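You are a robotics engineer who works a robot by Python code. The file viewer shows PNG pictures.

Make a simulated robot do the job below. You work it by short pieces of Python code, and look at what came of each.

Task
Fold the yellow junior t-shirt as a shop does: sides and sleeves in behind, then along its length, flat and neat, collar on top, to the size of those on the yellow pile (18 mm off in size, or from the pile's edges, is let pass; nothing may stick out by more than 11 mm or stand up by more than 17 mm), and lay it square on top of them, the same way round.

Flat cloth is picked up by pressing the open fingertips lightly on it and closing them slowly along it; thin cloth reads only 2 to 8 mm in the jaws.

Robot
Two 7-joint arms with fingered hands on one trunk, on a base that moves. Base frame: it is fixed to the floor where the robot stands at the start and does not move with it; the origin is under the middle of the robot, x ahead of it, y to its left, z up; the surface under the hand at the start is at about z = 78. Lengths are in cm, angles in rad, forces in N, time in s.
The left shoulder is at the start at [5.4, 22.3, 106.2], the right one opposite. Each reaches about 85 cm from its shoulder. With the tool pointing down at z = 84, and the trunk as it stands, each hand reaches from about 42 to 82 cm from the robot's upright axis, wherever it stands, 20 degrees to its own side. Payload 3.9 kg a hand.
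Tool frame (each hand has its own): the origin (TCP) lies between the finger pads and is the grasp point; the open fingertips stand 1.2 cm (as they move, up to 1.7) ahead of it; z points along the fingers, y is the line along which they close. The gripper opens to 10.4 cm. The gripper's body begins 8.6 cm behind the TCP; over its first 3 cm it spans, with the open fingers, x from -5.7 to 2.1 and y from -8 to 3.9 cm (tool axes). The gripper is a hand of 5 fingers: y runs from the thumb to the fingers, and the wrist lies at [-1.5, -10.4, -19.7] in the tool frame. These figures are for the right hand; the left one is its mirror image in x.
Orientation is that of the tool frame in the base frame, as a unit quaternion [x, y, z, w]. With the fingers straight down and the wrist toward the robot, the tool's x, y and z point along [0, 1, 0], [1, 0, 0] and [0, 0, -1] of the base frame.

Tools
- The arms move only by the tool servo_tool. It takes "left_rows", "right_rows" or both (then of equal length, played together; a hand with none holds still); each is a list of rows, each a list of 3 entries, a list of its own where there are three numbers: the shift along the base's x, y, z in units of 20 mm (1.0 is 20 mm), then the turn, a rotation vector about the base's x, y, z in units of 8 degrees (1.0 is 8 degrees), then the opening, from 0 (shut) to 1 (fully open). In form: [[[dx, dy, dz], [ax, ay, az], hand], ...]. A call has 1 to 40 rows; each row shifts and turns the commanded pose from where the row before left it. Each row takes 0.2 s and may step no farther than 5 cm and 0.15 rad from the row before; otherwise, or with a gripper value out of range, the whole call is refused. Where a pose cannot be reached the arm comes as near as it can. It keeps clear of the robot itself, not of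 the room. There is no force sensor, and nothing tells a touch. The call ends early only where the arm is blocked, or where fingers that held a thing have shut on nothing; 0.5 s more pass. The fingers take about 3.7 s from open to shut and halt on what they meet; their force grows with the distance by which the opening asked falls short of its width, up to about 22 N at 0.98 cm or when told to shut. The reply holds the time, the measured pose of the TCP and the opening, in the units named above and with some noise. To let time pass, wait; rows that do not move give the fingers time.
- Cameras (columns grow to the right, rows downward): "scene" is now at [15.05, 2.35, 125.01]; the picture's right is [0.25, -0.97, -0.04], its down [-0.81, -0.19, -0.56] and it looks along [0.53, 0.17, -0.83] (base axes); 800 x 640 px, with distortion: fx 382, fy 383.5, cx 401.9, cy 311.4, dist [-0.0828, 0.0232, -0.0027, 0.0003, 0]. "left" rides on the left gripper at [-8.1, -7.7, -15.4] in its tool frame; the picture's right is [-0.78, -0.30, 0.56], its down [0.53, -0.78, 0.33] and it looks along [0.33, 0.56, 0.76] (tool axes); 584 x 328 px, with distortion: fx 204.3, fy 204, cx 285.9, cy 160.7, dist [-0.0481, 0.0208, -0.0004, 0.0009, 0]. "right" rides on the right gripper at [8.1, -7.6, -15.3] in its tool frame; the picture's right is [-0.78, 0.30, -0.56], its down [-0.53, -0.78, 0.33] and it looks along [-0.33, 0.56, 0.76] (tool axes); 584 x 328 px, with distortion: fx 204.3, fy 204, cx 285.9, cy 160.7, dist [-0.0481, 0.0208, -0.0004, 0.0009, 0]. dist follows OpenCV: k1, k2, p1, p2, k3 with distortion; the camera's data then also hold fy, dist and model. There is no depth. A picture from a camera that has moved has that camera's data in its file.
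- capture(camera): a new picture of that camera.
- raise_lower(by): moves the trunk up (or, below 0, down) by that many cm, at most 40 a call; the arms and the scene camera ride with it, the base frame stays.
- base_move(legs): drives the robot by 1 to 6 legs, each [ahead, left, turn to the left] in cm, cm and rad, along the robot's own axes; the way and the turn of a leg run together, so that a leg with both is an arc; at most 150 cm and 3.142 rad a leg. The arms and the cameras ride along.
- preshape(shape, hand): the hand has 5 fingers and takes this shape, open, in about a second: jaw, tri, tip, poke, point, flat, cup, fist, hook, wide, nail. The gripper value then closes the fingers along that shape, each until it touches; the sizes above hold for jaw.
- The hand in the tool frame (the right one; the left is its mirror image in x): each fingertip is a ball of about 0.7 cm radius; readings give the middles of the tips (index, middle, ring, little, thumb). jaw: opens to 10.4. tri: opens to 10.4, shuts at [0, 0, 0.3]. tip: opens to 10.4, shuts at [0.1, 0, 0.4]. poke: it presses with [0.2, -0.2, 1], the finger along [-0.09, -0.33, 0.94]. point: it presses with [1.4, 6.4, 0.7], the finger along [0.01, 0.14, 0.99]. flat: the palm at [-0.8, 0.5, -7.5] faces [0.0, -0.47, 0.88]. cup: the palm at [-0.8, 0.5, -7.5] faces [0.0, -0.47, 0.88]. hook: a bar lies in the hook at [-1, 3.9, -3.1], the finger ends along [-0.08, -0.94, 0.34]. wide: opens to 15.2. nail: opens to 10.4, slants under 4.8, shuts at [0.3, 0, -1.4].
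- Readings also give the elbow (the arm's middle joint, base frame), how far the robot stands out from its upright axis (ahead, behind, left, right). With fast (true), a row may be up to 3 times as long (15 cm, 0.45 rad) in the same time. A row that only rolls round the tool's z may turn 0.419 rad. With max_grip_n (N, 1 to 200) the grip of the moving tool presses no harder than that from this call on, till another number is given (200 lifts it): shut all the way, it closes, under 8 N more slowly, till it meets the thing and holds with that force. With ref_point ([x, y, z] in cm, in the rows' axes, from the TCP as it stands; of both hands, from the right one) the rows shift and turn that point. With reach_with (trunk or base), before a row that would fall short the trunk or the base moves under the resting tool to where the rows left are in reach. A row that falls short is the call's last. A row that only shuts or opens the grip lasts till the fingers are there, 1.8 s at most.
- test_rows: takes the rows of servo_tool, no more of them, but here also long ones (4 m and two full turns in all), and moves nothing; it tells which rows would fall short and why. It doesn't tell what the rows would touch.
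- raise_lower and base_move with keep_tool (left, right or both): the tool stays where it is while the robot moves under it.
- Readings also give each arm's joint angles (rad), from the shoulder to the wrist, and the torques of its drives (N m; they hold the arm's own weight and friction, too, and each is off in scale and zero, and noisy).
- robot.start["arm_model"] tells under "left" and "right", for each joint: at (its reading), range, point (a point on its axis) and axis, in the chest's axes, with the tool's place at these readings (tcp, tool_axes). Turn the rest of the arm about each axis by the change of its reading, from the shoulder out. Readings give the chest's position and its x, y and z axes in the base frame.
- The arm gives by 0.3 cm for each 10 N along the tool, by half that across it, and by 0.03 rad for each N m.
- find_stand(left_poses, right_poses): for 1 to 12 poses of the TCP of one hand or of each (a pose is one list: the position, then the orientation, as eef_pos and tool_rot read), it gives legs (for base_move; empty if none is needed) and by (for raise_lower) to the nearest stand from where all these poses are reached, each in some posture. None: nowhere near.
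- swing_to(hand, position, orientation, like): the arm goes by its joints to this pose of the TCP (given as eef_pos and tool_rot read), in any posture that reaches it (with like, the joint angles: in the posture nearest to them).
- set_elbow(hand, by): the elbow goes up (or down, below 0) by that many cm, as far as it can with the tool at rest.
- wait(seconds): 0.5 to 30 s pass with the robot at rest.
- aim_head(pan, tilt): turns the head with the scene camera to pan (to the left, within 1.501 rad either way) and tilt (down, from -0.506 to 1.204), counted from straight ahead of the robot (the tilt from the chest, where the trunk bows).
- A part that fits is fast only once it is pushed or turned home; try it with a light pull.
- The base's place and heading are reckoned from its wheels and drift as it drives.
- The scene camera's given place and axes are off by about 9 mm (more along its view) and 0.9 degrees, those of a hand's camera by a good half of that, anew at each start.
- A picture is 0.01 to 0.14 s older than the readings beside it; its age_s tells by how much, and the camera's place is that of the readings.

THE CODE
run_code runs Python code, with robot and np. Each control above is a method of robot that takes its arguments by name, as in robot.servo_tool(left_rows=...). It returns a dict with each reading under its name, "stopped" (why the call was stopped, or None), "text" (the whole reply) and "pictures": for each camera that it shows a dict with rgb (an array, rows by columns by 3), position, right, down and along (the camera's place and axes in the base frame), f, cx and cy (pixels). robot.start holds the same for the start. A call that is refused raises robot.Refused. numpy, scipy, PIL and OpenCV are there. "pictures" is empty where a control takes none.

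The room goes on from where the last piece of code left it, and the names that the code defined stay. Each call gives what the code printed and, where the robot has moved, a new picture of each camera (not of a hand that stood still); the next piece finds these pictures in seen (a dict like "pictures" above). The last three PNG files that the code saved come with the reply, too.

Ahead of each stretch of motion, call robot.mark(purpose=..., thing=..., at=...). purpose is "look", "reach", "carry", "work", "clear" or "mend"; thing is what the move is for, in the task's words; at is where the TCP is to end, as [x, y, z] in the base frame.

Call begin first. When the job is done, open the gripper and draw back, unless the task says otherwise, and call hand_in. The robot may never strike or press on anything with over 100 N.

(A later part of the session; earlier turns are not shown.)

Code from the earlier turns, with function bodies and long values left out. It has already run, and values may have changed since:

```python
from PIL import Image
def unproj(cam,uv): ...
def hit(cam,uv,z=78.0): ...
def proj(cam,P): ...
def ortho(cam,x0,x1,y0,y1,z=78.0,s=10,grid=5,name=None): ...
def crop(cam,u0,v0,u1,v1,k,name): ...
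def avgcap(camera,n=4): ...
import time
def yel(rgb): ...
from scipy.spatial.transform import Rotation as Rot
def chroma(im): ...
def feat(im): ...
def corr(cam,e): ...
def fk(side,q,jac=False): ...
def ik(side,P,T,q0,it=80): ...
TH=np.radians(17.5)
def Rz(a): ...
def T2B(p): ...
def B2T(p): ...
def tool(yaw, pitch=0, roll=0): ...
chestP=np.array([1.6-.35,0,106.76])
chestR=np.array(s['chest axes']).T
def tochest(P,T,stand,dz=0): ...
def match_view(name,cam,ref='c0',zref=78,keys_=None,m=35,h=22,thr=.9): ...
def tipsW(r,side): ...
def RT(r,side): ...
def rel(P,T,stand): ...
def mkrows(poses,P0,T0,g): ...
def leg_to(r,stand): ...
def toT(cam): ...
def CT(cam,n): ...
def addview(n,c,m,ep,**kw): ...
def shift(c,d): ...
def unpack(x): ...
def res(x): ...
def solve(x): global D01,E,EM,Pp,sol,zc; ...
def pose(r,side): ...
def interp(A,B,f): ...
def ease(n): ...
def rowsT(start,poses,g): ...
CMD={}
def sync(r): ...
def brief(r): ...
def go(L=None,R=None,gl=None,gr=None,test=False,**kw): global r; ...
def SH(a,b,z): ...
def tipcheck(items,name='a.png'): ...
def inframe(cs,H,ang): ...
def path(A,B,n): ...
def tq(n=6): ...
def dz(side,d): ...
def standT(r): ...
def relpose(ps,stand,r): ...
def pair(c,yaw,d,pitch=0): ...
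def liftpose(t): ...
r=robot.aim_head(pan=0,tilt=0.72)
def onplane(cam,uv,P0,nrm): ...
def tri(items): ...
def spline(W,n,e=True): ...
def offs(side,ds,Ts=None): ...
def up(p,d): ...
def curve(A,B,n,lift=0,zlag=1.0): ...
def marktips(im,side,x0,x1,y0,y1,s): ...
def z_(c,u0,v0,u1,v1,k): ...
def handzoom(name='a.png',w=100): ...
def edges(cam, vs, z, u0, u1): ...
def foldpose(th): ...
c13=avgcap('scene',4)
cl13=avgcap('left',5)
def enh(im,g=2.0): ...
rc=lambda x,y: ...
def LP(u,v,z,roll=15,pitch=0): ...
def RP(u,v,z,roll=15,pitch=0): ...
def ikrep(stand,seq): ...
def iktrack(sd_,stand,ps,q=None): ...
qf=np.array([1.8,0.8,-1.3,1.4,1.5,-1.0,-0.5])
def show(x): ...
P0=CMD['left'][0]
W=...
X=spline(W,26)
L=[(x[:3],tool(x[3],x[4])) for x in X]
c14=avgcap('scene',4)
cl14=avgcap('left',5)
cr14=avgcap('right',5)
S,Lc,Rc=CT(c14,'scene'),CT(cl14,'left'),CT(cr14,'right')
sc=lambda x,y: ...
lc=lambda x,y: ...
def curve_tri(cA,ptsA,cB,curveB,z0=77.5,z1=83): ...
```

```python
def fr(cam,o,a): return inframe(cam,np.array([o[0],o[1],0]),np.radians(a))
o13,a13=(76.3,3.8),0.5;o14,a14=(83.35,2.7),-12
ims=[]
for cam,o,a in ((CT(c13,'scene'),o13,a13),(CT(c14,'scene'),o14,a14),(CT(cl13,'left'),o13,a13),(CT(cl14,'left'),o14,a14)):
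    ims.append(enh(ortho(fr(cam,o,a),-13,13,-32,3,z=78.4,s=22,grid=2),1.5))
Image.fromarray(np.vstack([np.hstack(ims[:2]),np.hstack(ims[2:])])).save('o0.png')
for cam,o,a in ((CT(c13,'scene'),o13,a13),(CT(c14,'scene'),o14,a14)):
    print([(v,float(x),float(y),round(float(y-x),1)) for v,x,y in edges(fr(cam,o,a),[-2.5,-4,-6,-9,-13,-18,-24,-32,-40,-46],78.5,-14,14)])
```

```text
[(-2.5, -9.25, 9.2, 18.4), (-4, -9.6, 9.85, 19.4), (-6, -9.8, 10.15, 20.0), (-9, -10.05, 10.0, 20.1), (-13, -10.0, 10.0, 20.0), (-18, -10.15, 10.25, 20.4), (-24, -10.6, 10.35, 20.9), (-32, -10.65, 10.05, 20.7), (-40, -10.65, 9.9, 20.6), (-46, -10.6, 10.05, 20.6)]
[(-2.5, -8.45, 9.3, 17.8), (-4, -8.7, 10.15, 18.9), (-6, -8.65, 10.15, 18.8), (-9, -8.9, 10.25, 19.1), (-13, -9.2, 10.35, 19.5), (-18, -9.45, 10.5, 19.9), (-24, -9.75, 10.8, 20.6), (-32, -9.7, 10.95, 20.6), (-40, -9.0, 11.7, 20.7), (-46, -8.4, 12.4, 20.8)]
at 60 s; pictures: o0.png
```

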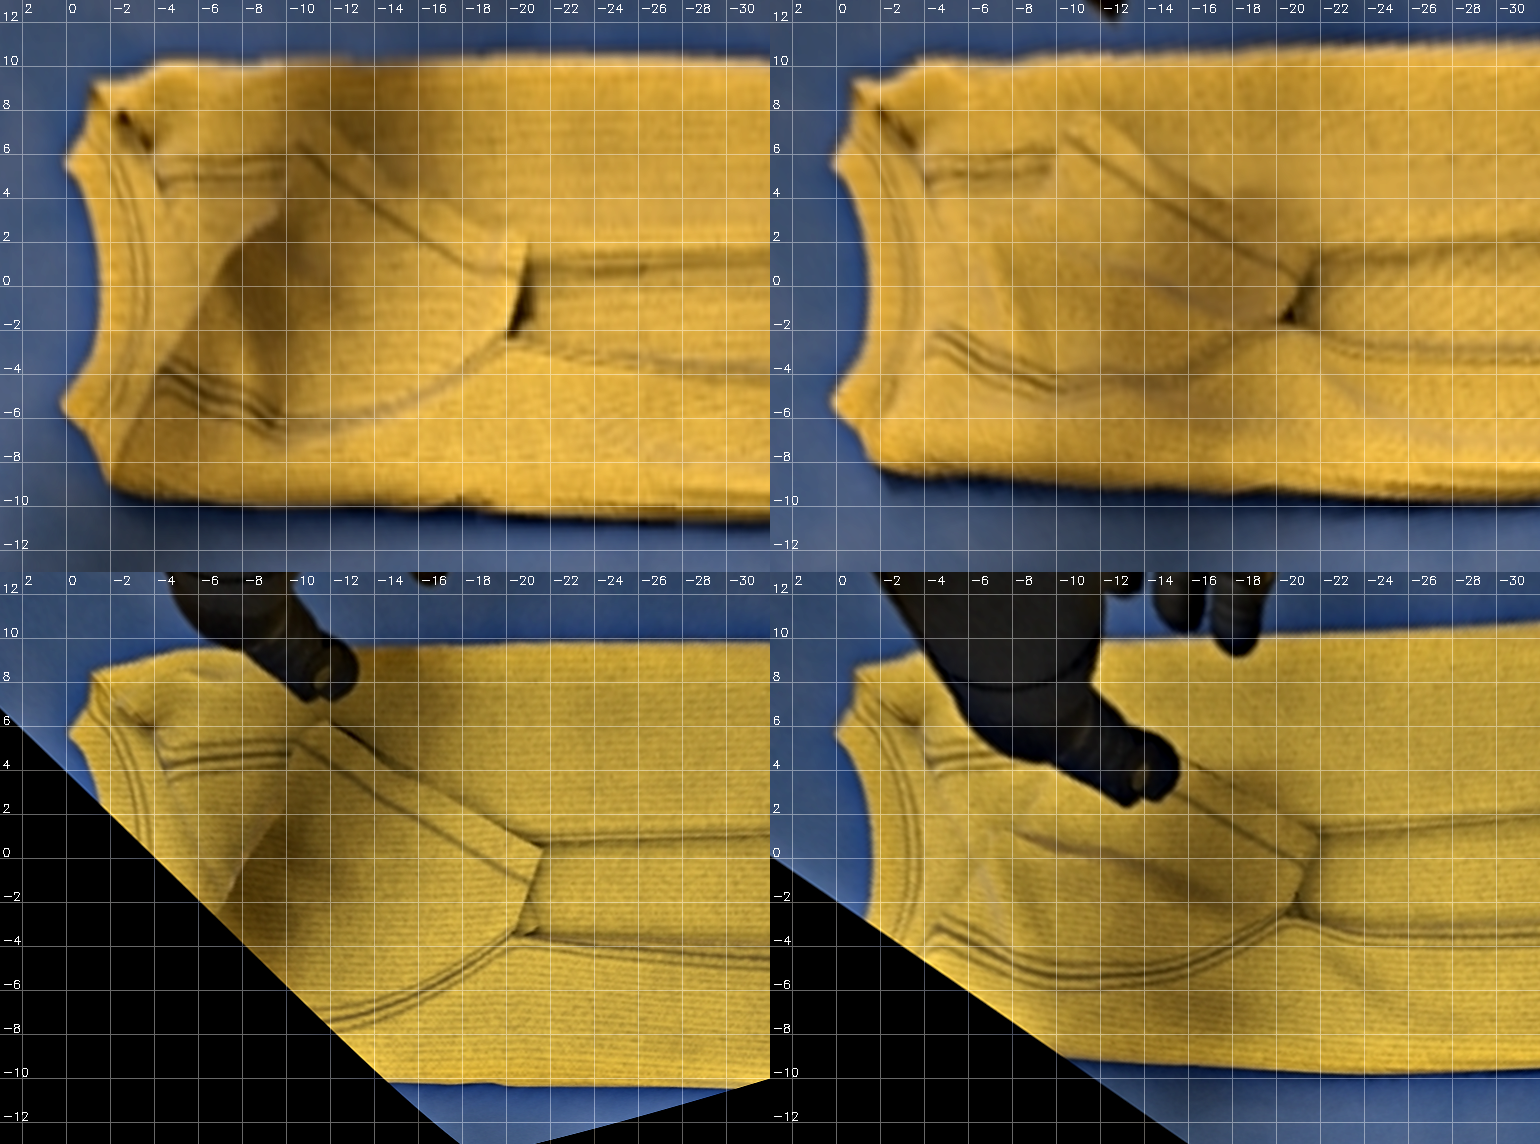

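```python
def RL(u,v,z): return np.array([*o14,0])+Rz(np.radians(a14))@[u,v,z]
T_=tool(a14,.7);g0=6.6/10.37
G=(RL(-.55,-6,79.35),T_)
L=curve(CMD['left'],up(G,2.5),7,zlag=1.6)+path(up(G,2.5),G,4)
g=list(np.linspace(.28,g0,7))+[g0]*4
robot.mark(purpose="mend",thing="near side fold of the t-shirt",at=T2B(G[0]).tolist())
go(L,None,g)
a=avgcap('left',3);Image.fromarray(z_(a,200,100,480,328,4)).save('a.png')
```

```text
t 62.1 stopped None chest [18.65, -17.95, 106.73]
left [81.44 -3.08 79.58] err [-0.12 -0.03  0.23] [-0.1 -0.1 -0.1] w 6.49 q [1.653, 0.52, -1.674, 1.098, 1.286, -0.808, 0.483] 
   tips [[-0.57, 3.93, 0.3], [1.02, 4.03, 0.43], [2.7, 4.06, -0.02], [4.28, 4.18, -1.24], [-0.06, -4.14, 0.28]] tq [17.92, 1.18, 6.87, 2.11, -0.25, 0.72, 0.0]
right [ 75.5  -43.06  87.19] err [-0.2   0.14  0.14] [ 0.2 -0.   0.1] w 2.86 q [1.883, 0.731, -1.78, 1.529, -1.969, 1.049, -2.178] 
   tips [[0.58, 2.21, 0.41], [-1.08, 2.14, 0.39], [-2.72, 2.28, 0.02], [-4.21, 2.39, -1.22], [-0.02, -2.22, 0.27]] tq [22.99, -1.63, 9.74, -2.17, -0.68, -0.47, 0.11]
at 62 s; pictures: scene, left, a.png
```

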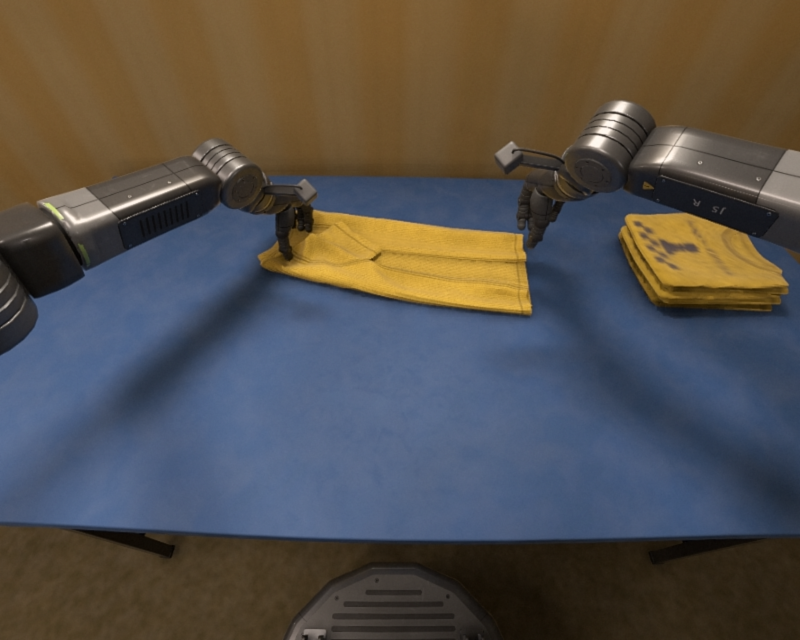

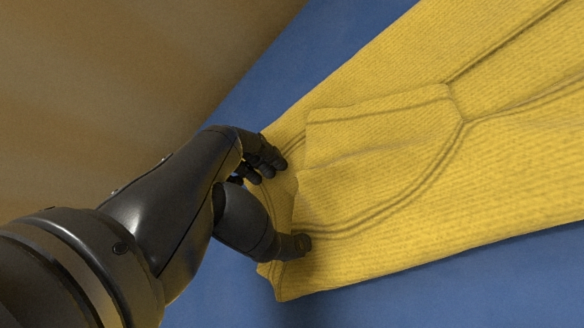

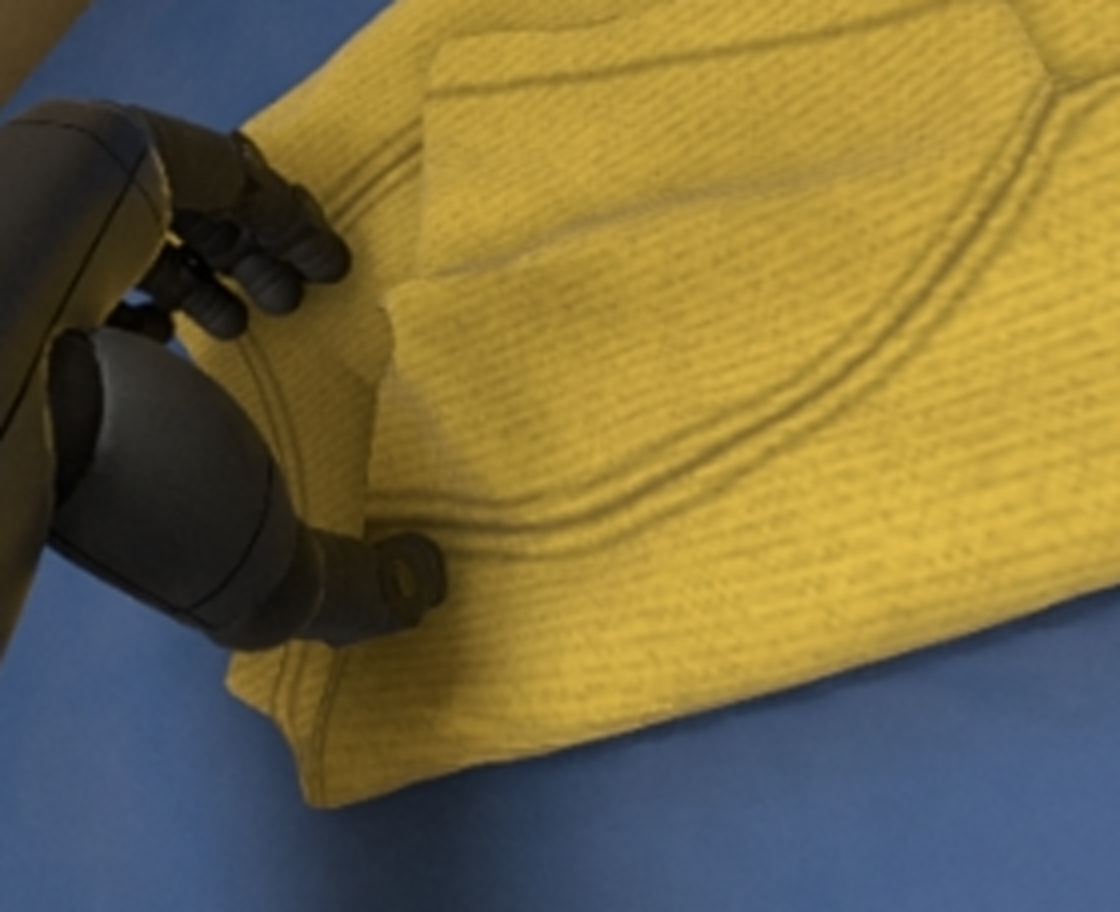

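```python
n=6;g=list(g0+np.array([0,.042,.084,.126,.168,.21]))
L=[(RL(-.55-(x-g0)*10.37/2,-6,79.22),T_) for x in g]
go(L,None,g)
a=avgcap('left',3);c15=avgcap('scene',3)
Image.fromarray(np.hstack([z_(a,200,100,480,328,3)[:572],enh(ortho(fr(CT(a,'left'),o14,a14),-13,13,-32,3,z=78.4,s=22,grid=2),1.5)])).save('a.png')
print([(v,float(x),float(y),round(float(y-x),1)) for v,x,y in edges(fr(CT(c15,'scene'),o14,a14),[-2.5,-4,-6,-9,-13,-18,-24,-32,-40,-46],78.5,-14,14)])
```

```text
t 63.8 stopped None chest [18.63, -17.96, 106.73]
left [80.32 -2.82 79.47] err [-0.18  0.01  0.25] [-0.1 -0.1 -0.1] w 9.25 q [1.655, 0.559, -1.679, 1.168, 1.255, -0.815, 0.529] 
   tips [[-0.6, 5.12, 0.46], [1.14, 5.43, 0.4], [2.81, 4.9, 0.0], [4.2, 4.69, -1.3], [-0.02, -5.57, 0.24]] tq [16.98, 0.76, 6.74, 1.91, -0.18, 0.56, 0.01]
right [ 75.49 -43.06  87.19] err [-0.21  0.14  0.14] [ 0.2 -0.   0.1] w 2.86 q [1.881, 0.731, -1.78, 1.527, -1.967, 1.049, -2.178] 
   tips [[0.58, 2.21, 0.41], [-1.08, 2.14, 0.39], [-2.72, 2.28, 0.02], [-4.21, 2.39, -1.22], [-0.02, -2.22, 0.27]] tq [22.27, -1.63, 9.67, -1.78, -0.63, -0.42, 0.09]
[(-2.5, -7.6, 5.45, 13.1), (-4, -8.0, 3.2, 11.2), (-6, -8.5, 9.35, 17.9), (-9, -8.65, 9.8, 18.5), (-13, -9.35, 10.1, 19.4), (-18, -9.6, 10.45, 20.0), (-24, -9.85, 10.85, 20.7), (-32, -9.7, 10.95, 20.6), (-40, -9.0, 11.7, 20.7), (-46, -8.4, 12.4, 20.8)]
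at 65 s; pictures: scene, left, a.png
```

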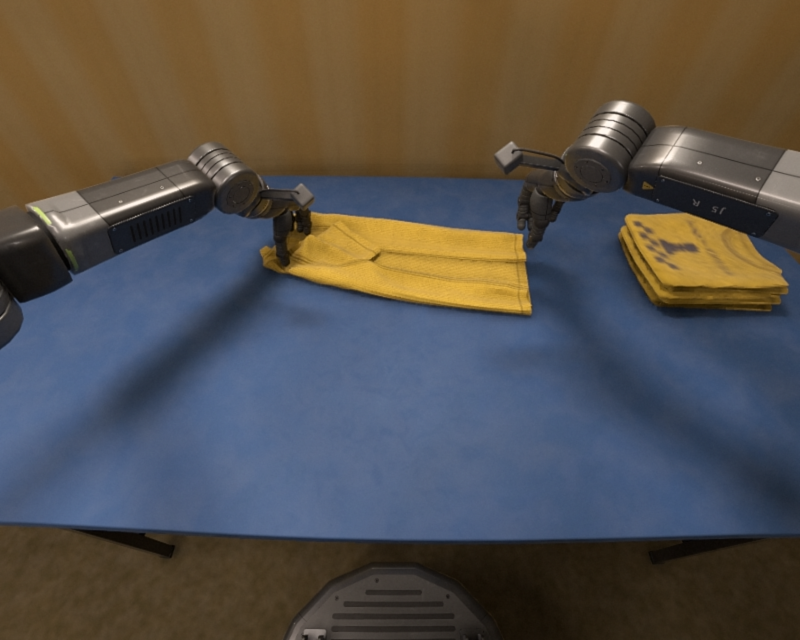

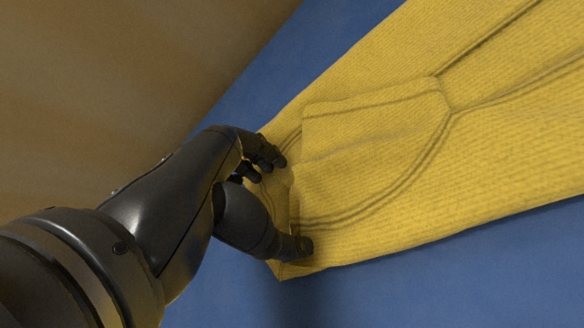

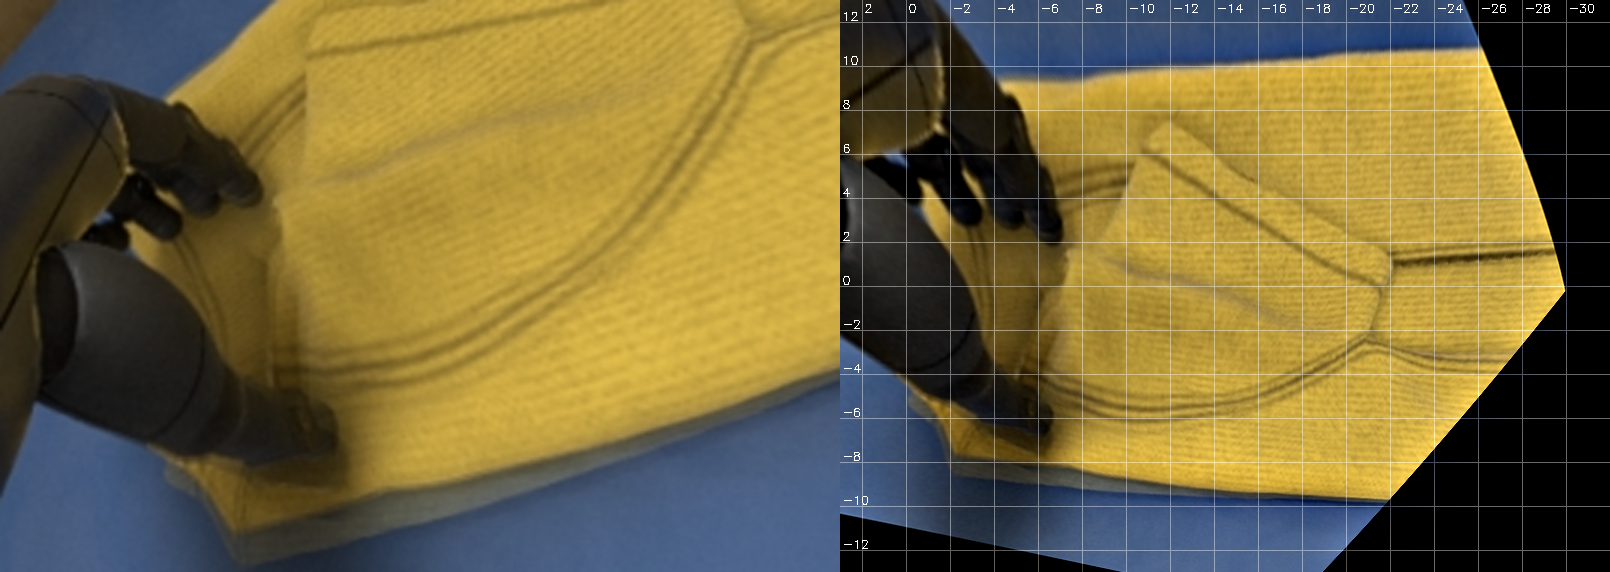

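```python
x=robot.capture(camera='left');print(x['text'])
a=avgcap('left',4);c15=avgcap('scene',4)
Image.fromarray(np.hstack([z_(a,200,100,480,328,3)[:572],enh(ortho(fr(CT(a,'left'),o14,a14),-13,13,-32,3,z=78.4,s=22,grid=2),1.5)])).save('a.png')
Image.fromarray(enh(z_(c15,250,200,410,305,9),1.5)).save('b.png')
Image.fromarray(z_(a,225,120,365,300,6)).save('c.png')
```

```text
taken
at 65 s; pictures: a.png, b.png, c.png
```

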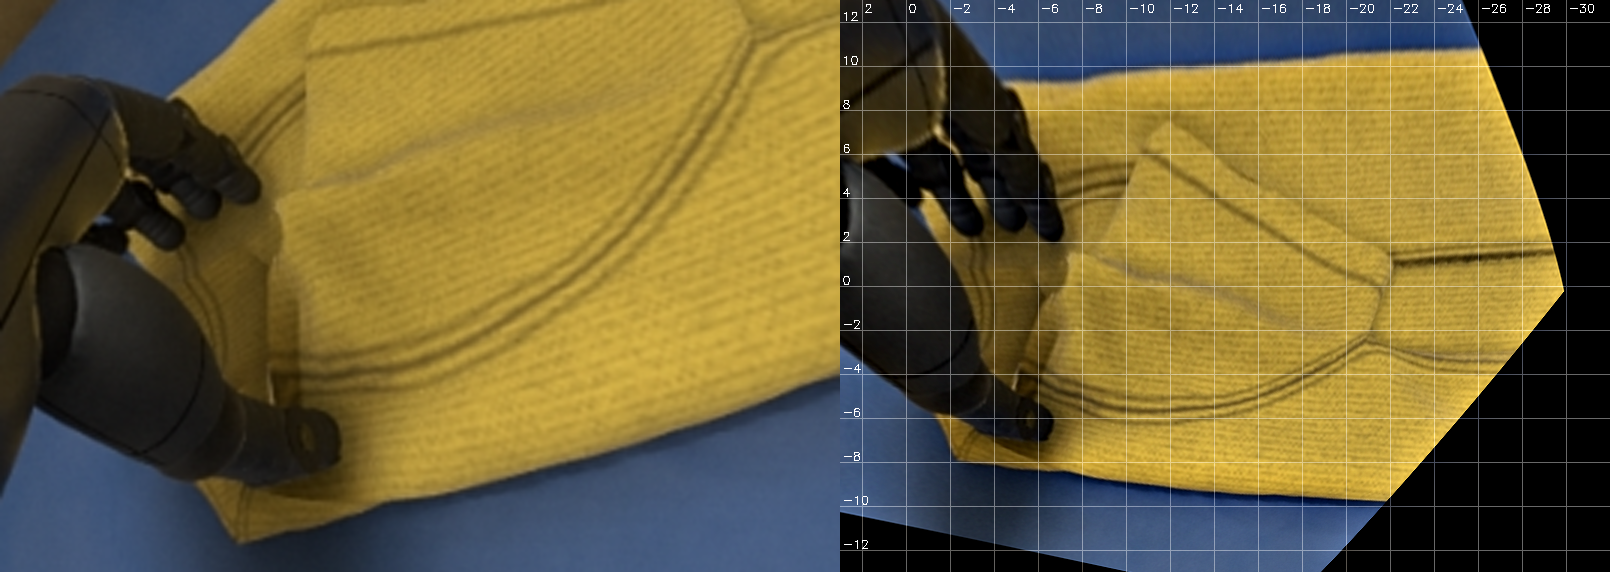

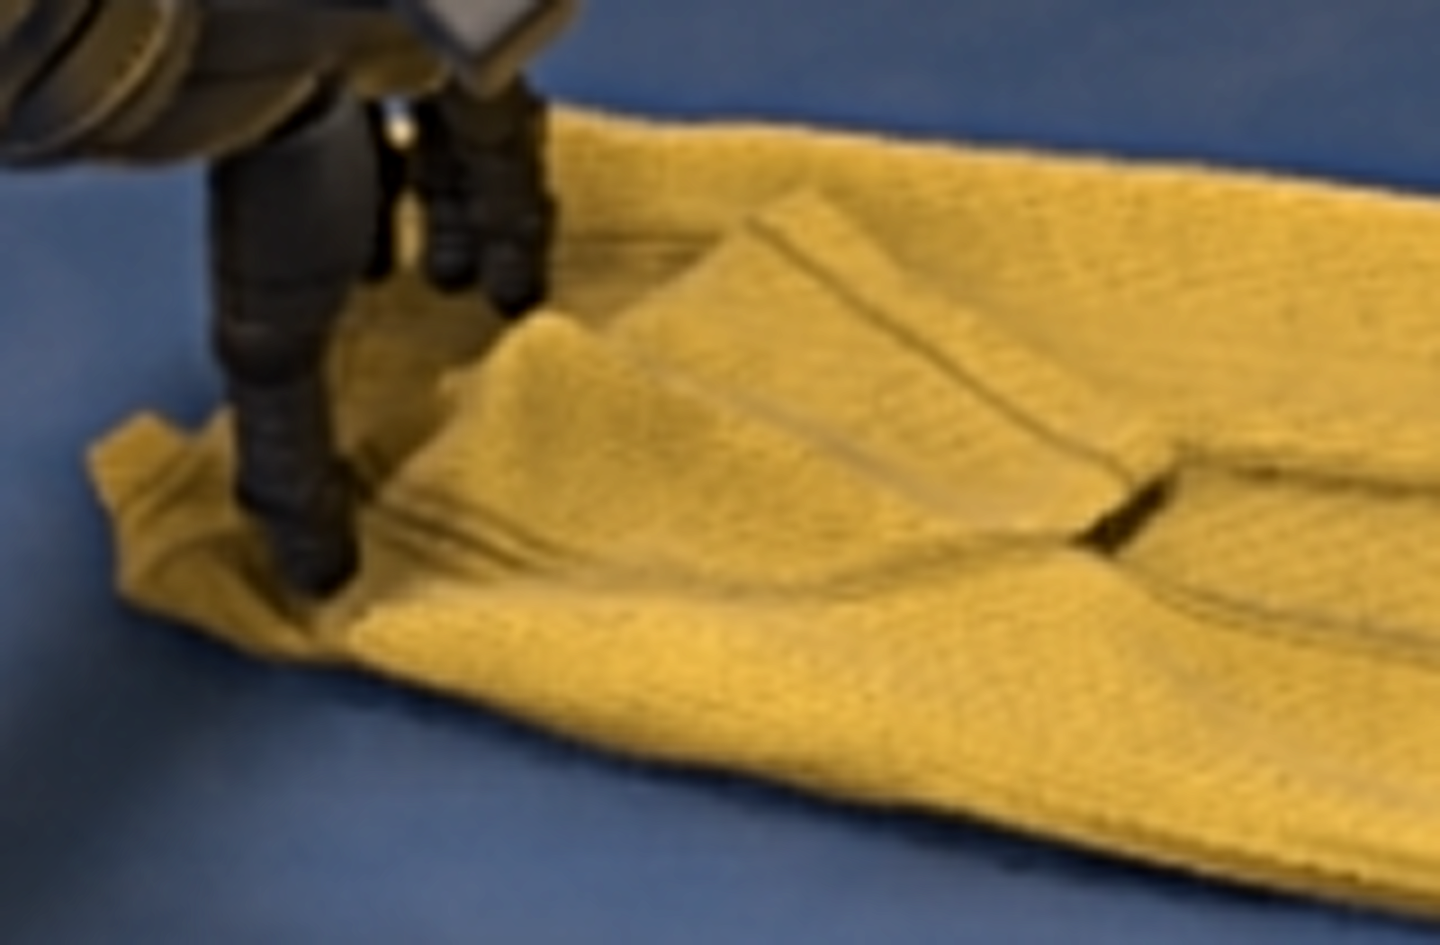

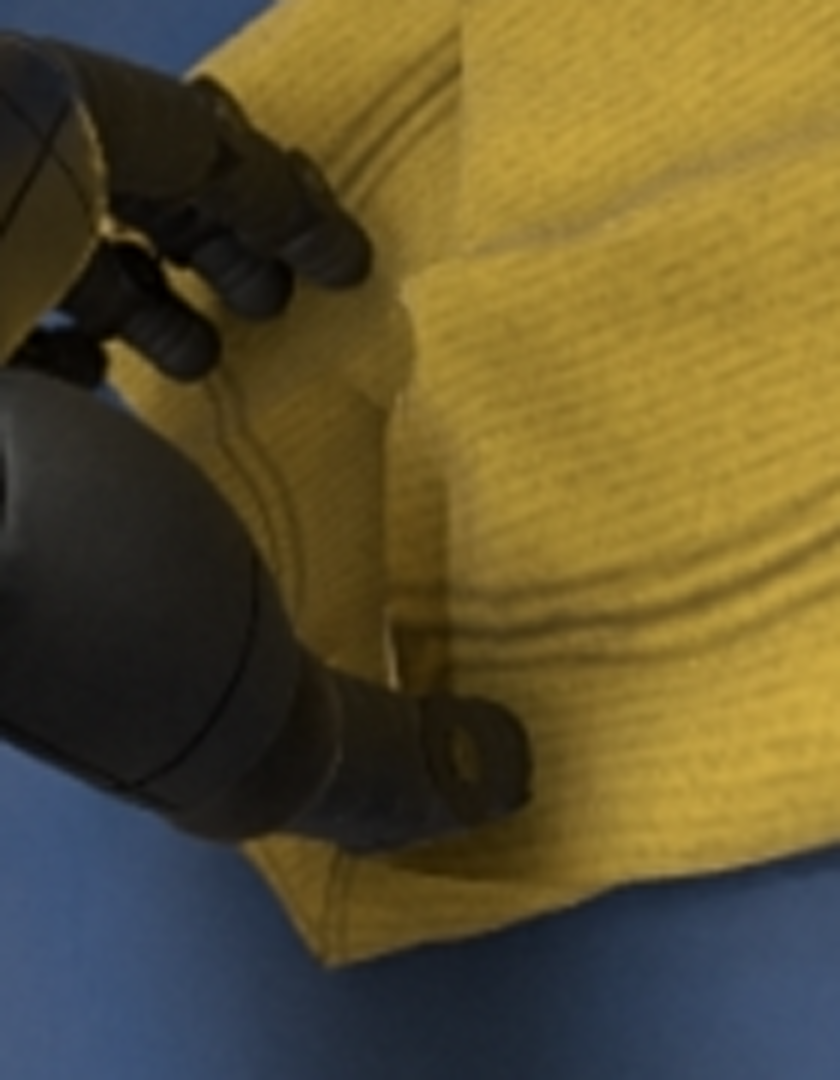

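```python
def RLf(u,v,z,k):
    o=np.array(o14)+(np.array([77.3,3.7])-o14)*k;a=a14+10.5*k
    return (np.array([*o,0])+Rz(np.radians(a))@[u,v,z],tool(a,.7))
u0=-.55-.21*10.37/2
L=[RLf(u0-.25,-6,79.25,0),RLf(u0-.5,-6,79.25,0)]+[RLf(u0-.55,-6,79.25,k) for k in ease(9)]+[RLf(u0-.55,-6,z,1) for z in (79.9,81.5,84)]+[RLf(u0-.3,-8,87,1),RLf(u0+1,-11,89,1)]
g=[.90,.95]+[.95]*9+[.95,.95,.9,.8,.7]
robot.mark(purpose="mend",thing="collar end of the t-shirt",at=T2B(L[10][0]).tolist())
go(L,None,g)
time.sleep(1)
cl16=avgcap('left',4);c16=avgcap('scene',4)
ortho(CT(c16,'scene'),55,95,-55,10,z=78.5,s=18,name='o0.png')
Image.fromarray(enh(z_(c16,235,200,565,330,5),1.5)).save('b.png')
Image.fromarray(enh(ortho(CT(cl16,'left'),62,92,-40,8,z=78.7,s=24),1.5)).save('a.png')
```

```text
t 69.2 stopped None chest [18.62, -17.97, 106.78]
left [76.24 -7.28 89.1 ] err [-0.13 -0.    0.1 ] [-0.1 -0.1 -0.2] w 7.58 q [1.855, 0.559, -1.695, 1.438, 1.162, -1.107, 0.96] 
   tips [[-0.58, 4.3, 0.43], [1.13, 4.43, 0.39], [2.73, 4.46, 0.08], [4.1, 4.47, -1.34], [0.02, -4.44, 0.28]] tq [17.07, -0.38, 7.84, 1.17, -0.6, 0.63, 0.06]
right [ 75.49 -43.06  87.18] err [-0.21  0.14  0.13] [0.1 0.1 0.1] w 2.86 q [1.88, 0.73, -1.78, 1.527, -1.969, 1.047, -2.178] 
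   tips [[0.58, 2.21, 0.41], [-1.08, 2.14, 0.39], [-2.72, 2.28, 0.02], [-4.21, 2.39, -1.22], [-0.02, -2.22, 0.27]] tq [22.84, -1.24, 9.49, -1.48, -0.61, -0.45, 0.06]
at 69 s; pictures: scene, left, o0.png, b.png, a.png
```

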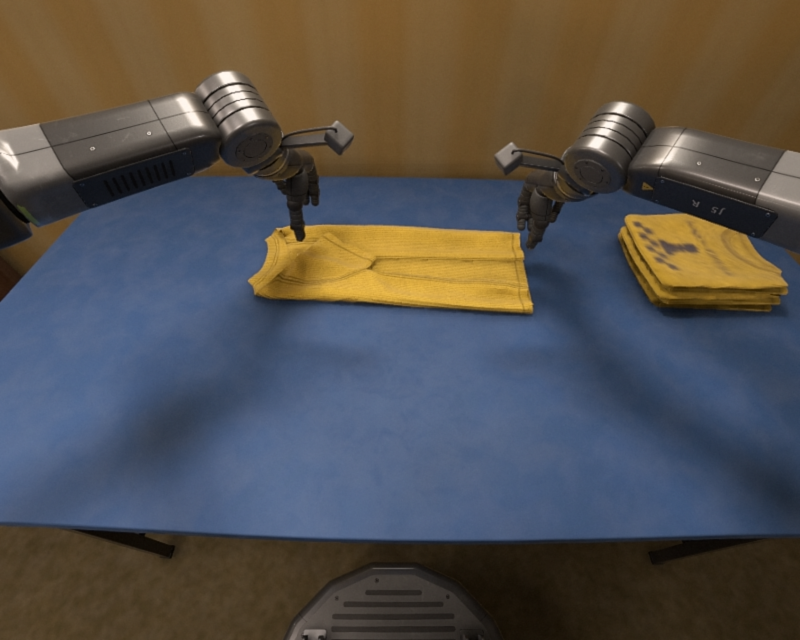

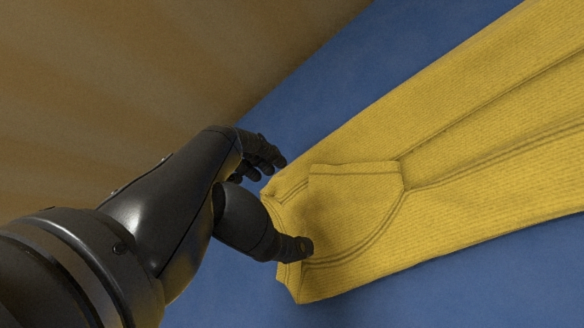

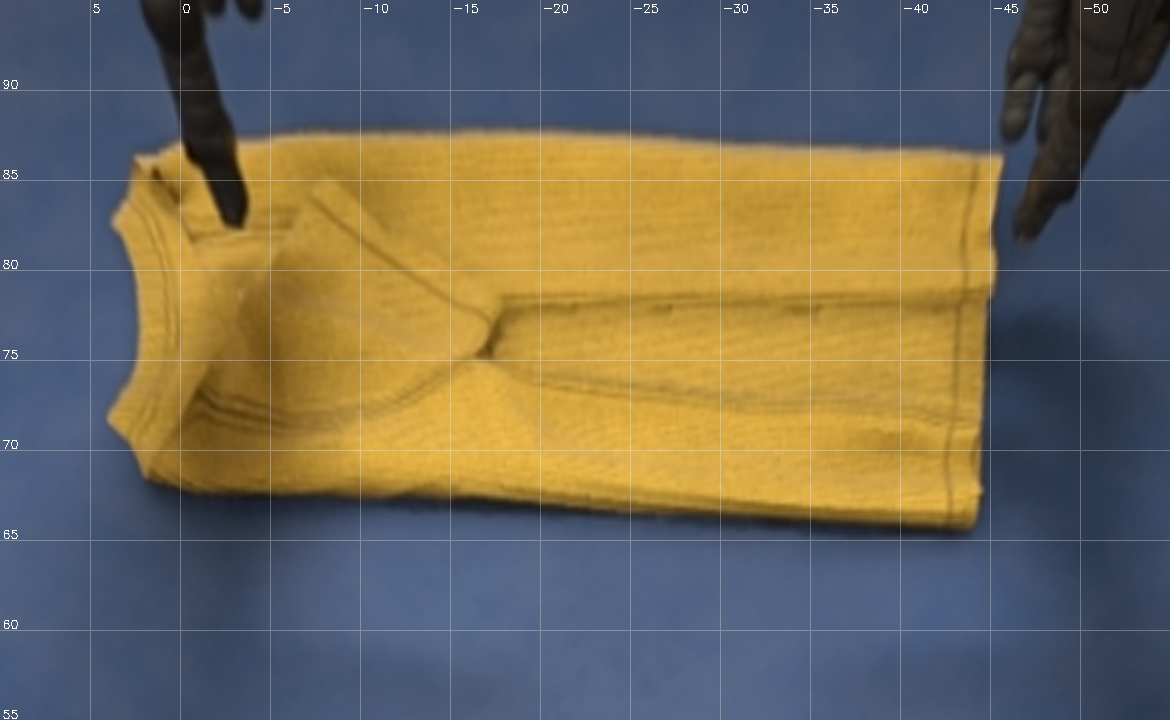

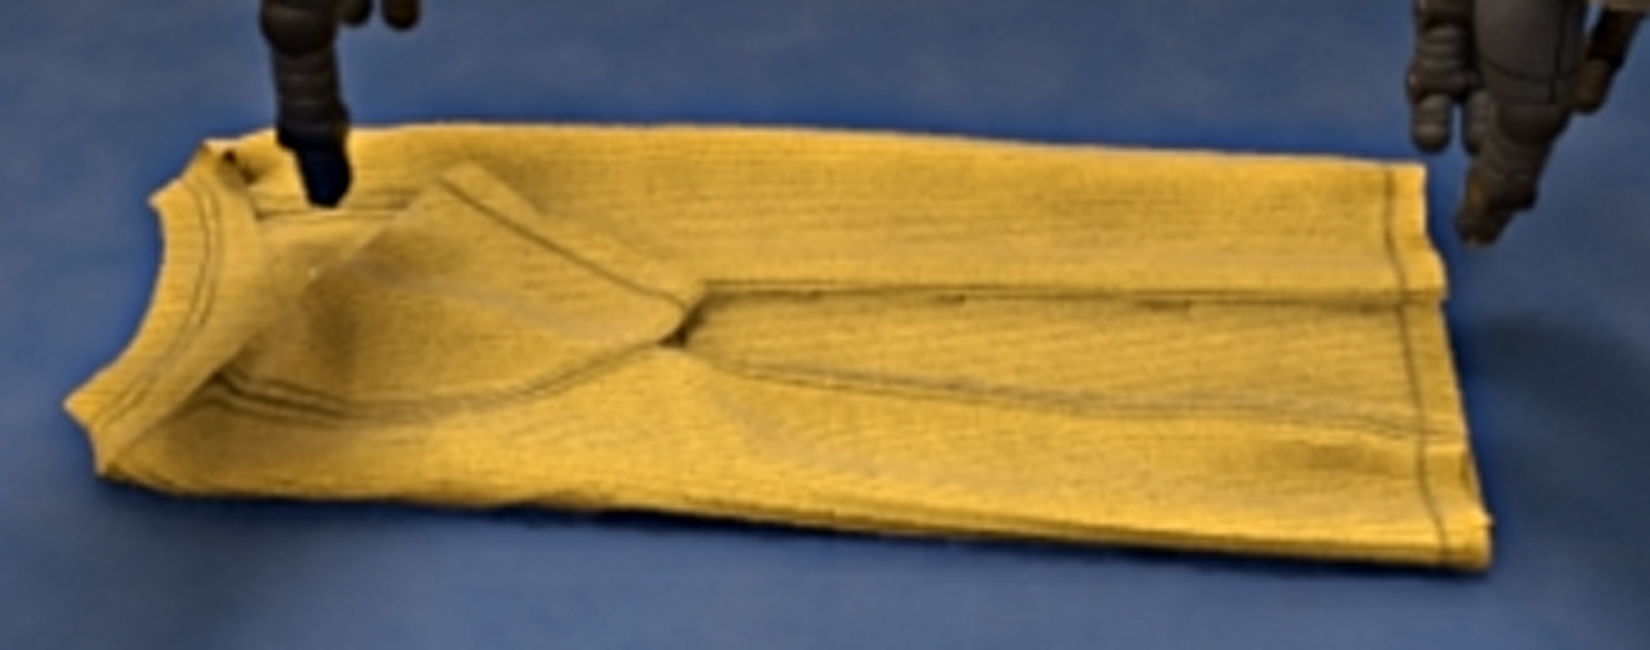

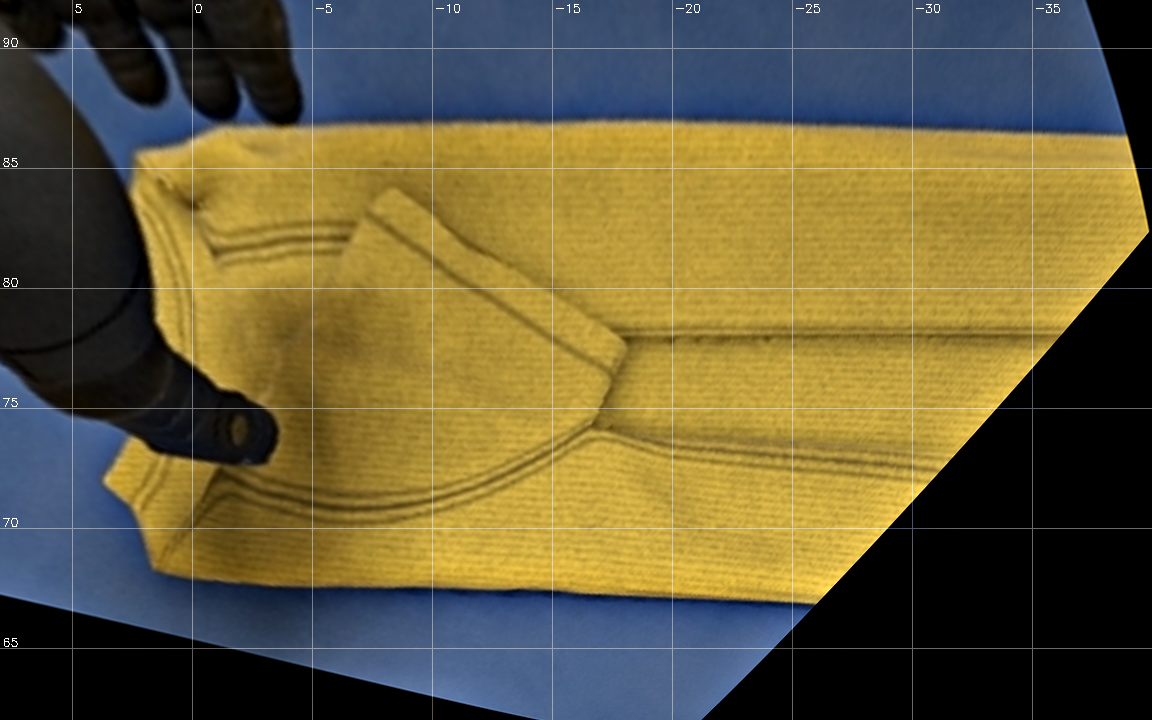

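```python
stA=(18,-27,-12)
st=standT(r)
def LPa(u,v,z,roll=20,pitch=0,a=0): return (np.array([u,v,z],float),tool(-90+a,pitch,roll))
def RPa(u,v,z,roll=20,pitch=0,a=0): return (np.array([u,v,z],float),tool(90+a,pitch,-roll))
def fkT(sd_,q,stand):
    P,T,pt=fk(sd_,q);Rb=Rz(np.radians(stand[2]));o=np.array([stand[0],stand[1],0])
    return Rb@(chestR@P+chestP)+o,Rb@chestR@T,(Rb@(chestR@pt.T+chestP[:,None])).T+o
q0=np.array(r['right_joint angles']);print(fkT('right',q0,st)[0])
tgt=RPa(67.8,-42,88,20,0,-4)
q1,ep,er,_=ik('right',*tochest(*tgt,stA),qf,200);print(q1,ep,er)
for t in np.linspace(0,1,9):
    P,T,pt=fkT('right',q0+(q1-q0)*t,st);print(P.round(1),'wrist',pt[5].round(1),'cam',(P+T@[8.1,-7.6,-15.3]).round(1))
print(relpose([tgt],stA,r)[0][0], relpose([LPa(84,-43,88)],stA,r)[0][0])
```

```text
[ 74.762 -42.623  87.419]
[ 1.593  0.657 -1.371  1.747  1.654 -1.002 -0.791] 2.4673235813282393e-05 8.429309281684165e-07
[ 74.8 -42.6  87.4] wrist [ 64.3 -44.2 107.1] cam [ 67.1 -34.6 102.7]
[ 70.6 -30.2  89.9] wrist [ 63.7 -43.  106.9] cam [ 66.9 -32.6 108.3]
[ 68.6 -22.1  97.7] wrist [ 63.  -41.8 106.8] cam [ 68.8 -34.2 112.2]
[ 70.4 -19.8 106.1] wrist [ 62.4 -40.7 106.7] cam [ 71.4 -37.7 112.2]
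[ 74.8 -22.  110.3] wrist [ 61.7 -39.7 106.7] cam [ 72.5 -40.6 107.9]
[ 78.9 -25.5 108.1] wrist [ 61.  -38.8 106.7] cam [ 70.4 -41.2 101.7]
[ 79.1 -27.6 100.7] wrist [ 60.3 -38.  106.8] cam [ 64.9 -39.5  97. ]
[ 73.3 -27.2  92.5] wrist [ 59.5 -37.4 106.9] cam [ 57.5 -36.9  96.2]
[ 62.3 -25.6  88. ] wrist [ 58.8 -36.8 107.1] cam [ 50.9 -35.2  99.6]
[ 62.351 -25.573  88.   ] [ 78.345 -22.806  88.   ]
at 69 s; pictures: none, as the robot has not moved
```

```python
leg=leg_to(r,stA);print(leg)
robot.mark(purpose="reach",thing="hem of the t-shirt",at=T2B([67.8,-42,80]).tolist())
r=robot.base_move(legs=[leg],keep_tool='both');print(r['stopped'],standT(r));brief(r)
st=standT(r);q0=np.array(r['right_joint angles'])
tgt=RPa(67.8,-42.3,86.5,20,0,-4)
q1,ep,er,_=ik('right',*tochest(*tgt,st),qf,200);print(q1,ep,er)
for t in np.linspace(0,1,9):
    P,T,pt=fkT('right',q0+(q1-q0)*t,st);print(P.round(1),'wrist',pt[5].round(1),'cam',(P+T@[8.1,-7.6,-15.3]).round(1))
c17=avgcap('scene',4)
ortho(CT(c17,'scene'),55,95,-95,10,z=78.5,s=14,name='o0.png');
```

```text
[7.9713436529110515, -3.8091107762998884, -0.23300689114031192]
None [ 18.156 -27.251 -12.   ]
t 72.0 stopped None chest [27.24, -20.26, 106.79]
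left [76.28 -7.13 89.02] err [-0.1   0.15  0.02] [0.3 0.2 0.1] w 7.58 q [1.906, 1.18, -1.705, 2.004, 1.07, -1.243, 1.101] 
   tips [[-0.58, 4.3, 0.43], [1.13, 4.43, 0.39], [2.73, 4.46, 0.08], [4.1, 4.47, -1.34], [0.02, -4.44, 0.28]] tq [11.28, -0.82, 7.8, 1.64, -0.61, 0.44, 0.05]
right [ 75.66 -42.82  87.15] err [-0.04  0.38  0.1 ] [ 0.2  0.1 -0.3] w 2.86 q [1.876, 0.421, -1.756, 1.611, -2.014, 1.112, -2.004] 
   tips [[0.58, 2.21, 0.41], [-1.08, 2.14, 0.39], [-2.72, 2.28, 0.02], [-4.21, 2.39, -1.22], [-0.02, -2.22, 0.27]] tq [22.93, -0.58, 9.71, -2.36, -0.7, -0.38, 0.08]
[ 1.568  0.663 -1.384  1.754  1.634 -0.977 -0.797] 2.607013588864192e-05 8.905068594475415e-07
[ 75.  -42.9  87.2] wrist [ 64.6 -44.4 107. ] cam [ 67.5 -34.8 102.6]
[ 70.  -33.   88.9] wrist [ 64.3 -45.2 106.8] cam [ 67.7 -34.8 107.6]
[ 68.2 -26.6  96.4] wrist [ 64.  -46.1 106.6] cam [ 70.1 -38.3 111.1]
[ 70.9 -25.9 104.9] wrist [ 63.7 -47.  106.4] cam [ 73.1 -43.7 110.9]
[ 76.5 -30.2 109.5] wrist [ 63.4 -48.  106.2] cam [ 74.3 -48.8 106.7]
[ 81.6 -36.7 107.4] wrist [ 63. -49. 106.] cam [ 72.2 -51.6 100.6]
[ 82.6 -41.8 100. ] wrist [ 62.6 -50.1 105.9] cam [ 67.  -51.7  95.9]
[ 77.7 -43.5  91.5] wrist [ 62.2 -51.2 105.7] cam [ 60.3 -50.2  95. ]
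[ 67.8 -42.3  86.5] wrist [ 61.7 -52.4 105.6] cam [ 54.5 -49.   98.1]
at 72 s; pictures: scene, o0.png
```

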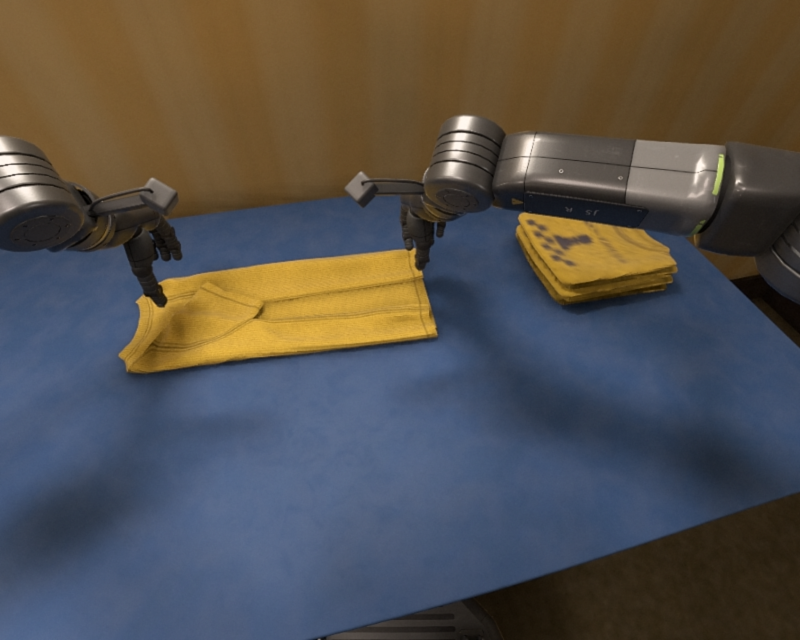

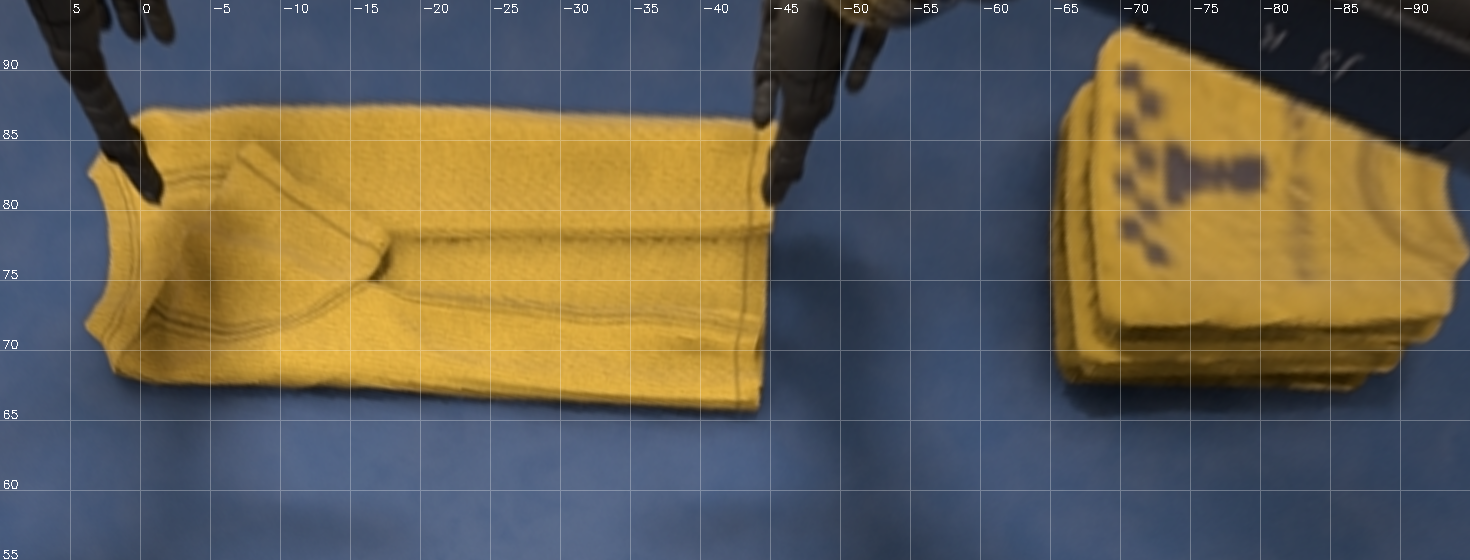

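```python
try:
    r=robot.swing_to(hand='right',position=T2B(tgt[0]).tolist(),orientation=Rot.from_matrix(Rz(TH)@tgt[1]).as_quat().tolist(),like=q1.tolist())
    CMD['right']=tgt;CMD['left']=(pose(r,'left')[0]+[.13,0,-.1],pose(r,'left')[1]);brief(r)
except robot.Refused as e: print('refused',e)
```

```text
t 77.6 stopped None chest [27.19, -20.29, 106.8]
left [76.26 -7.12 89.04] err [-0.13  0.    0.1 ] [0. 0. 0.] w 7.58 q [1.906, 1.182, -1.705, 2.002, 1.07, -1.241, 1.101] 
   tips [[-0.58, 4.3, 0.43], [1.13, 4.43, 0.39], [2.73, 4.46, 0.08], [4.1, 4.47, -1.34], [0.02, -4.44, 0.28]] tq [10.97, -1.24, 7.85, 1.71, -0.68, 0.45, 0.07]
right [ 67.86 -42.28  86.52] err [0.06 0.02 0.02] [ 0.1 -0.1 -0.1] w 2.86 q [1.525, 0.668, -1.328, 1.782, 1.597, -1.007, -0.777] 
   tips [[0.58, 2.21, 0.41], [-1.08, 2.14, 0.39], [-2.72, 2.28, 0.02], [-4.21, 2.39, -1.22], [-0.02, -2.22, 0.27]] tq [20.17, -0.05, 10.18, 0.74, 0.26, 0.59, 0.06]
at 78 s; pictures: scene, right
```

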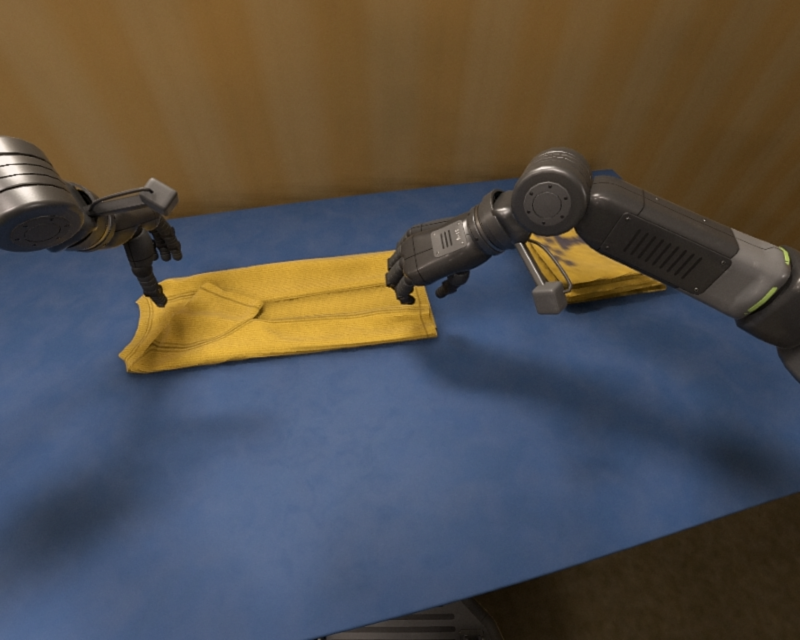

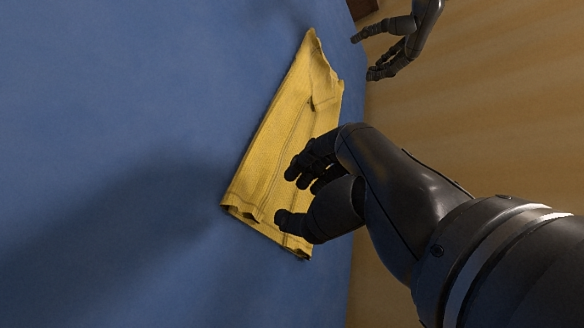

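```python
ah=-3.5
GR=RPa(68.1,-41.45,79.15,8,2.3,ah);GL=LPa(83.5,-42.35,79.15,14,3,ah)
n=14
L=curve(CMD['left'],up(GL,3),n,zlag=2.2);R=curve(CMD['right'],up(GR,3),n)
gl=list(np.maximum(.31,np.linspace(.7,.1,n)));gr=[.31]*n
go(L+[GL],R+[GR],gl+[.31],gr+[.31],test=True)
robot.mark(purpose="reach",thing="hem of the t-shirt",at=T2B(GL[0]).tolist())
go(L,R,gl,gr)
cl18=avgcap('left',4);cr18=avgcap('right',4);c18=avgcap('scene',3)
Image.fromarray(np.hstack([marktips(ortho(CT(cl18,'left'),62,90,-52,-30,z=78.5,s=25),'left',62,90,-52,-30,25),marktips(ortho(CT(cr18,'right'),62,90,-52,-30,z=78.5,s=25),'right',62,90,-52,-30,25)])).save('o1.png')
```

```text
every row is in reach
left fingertips at the last pose, as now bent (base frame): [[92.8, -19.7, 79.0], [94.5, -19.4, 79.4], [95.9, -19.1, 80.1], [97.0, -18.8, 81.8], [91.3, -11.2, 78.8]]
right fingertips at the last pose, as now bent (base frame): [[76.3, -17.0, 78.7], [78.0, -16.7, 79.0], [79.4, -16.3, 79.6], [80.7, -15.8, 81.0], [78.0, -21.3, 78.8]]
t 81.7 stopped None chest [27.32, -20.42, 106.83]
left [ 83.39 -42.48  82.29] err [-0.11 -0.13  0.14] [ 0.1 -0.   0.1] w 3.09 q [1.606, 0.232, -1.501, 0.949, 1.806, -0.88, -0.916] 
   tips [[-0.57, 2.37, 0.36], [1.12, 2.31, 0.36], [2.78, 2.41, 0.03], [4.2, 2.56, -1.25], [-0.04, -2.45, 0.34]] tq [19.09, 0.57, 6.68, 2.79, 0.3, 0.76, 0.06]
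right [ 68.09 -41.47  82.13] err [-0.01 -0.02 -0.02] [-0.1  0.1  0.1] w 3.14 q [1.457, 0.569, -1.33, 1.573, 1.754, -1.093, -0.881] 
   tips [[0.63, 2.34, 0.35], [-1.12, 2.3, 0.42], [-2.79, 2.28, 0.03], [-4.29, 2.55, -1.23], [-0.16, -2.34, 0.25]] tq [22.05, -0.43, 9.53, 1.0, 0.56, 0.41, -0.01]
at 82 s; pictures: scene, right, left, o1.png
```

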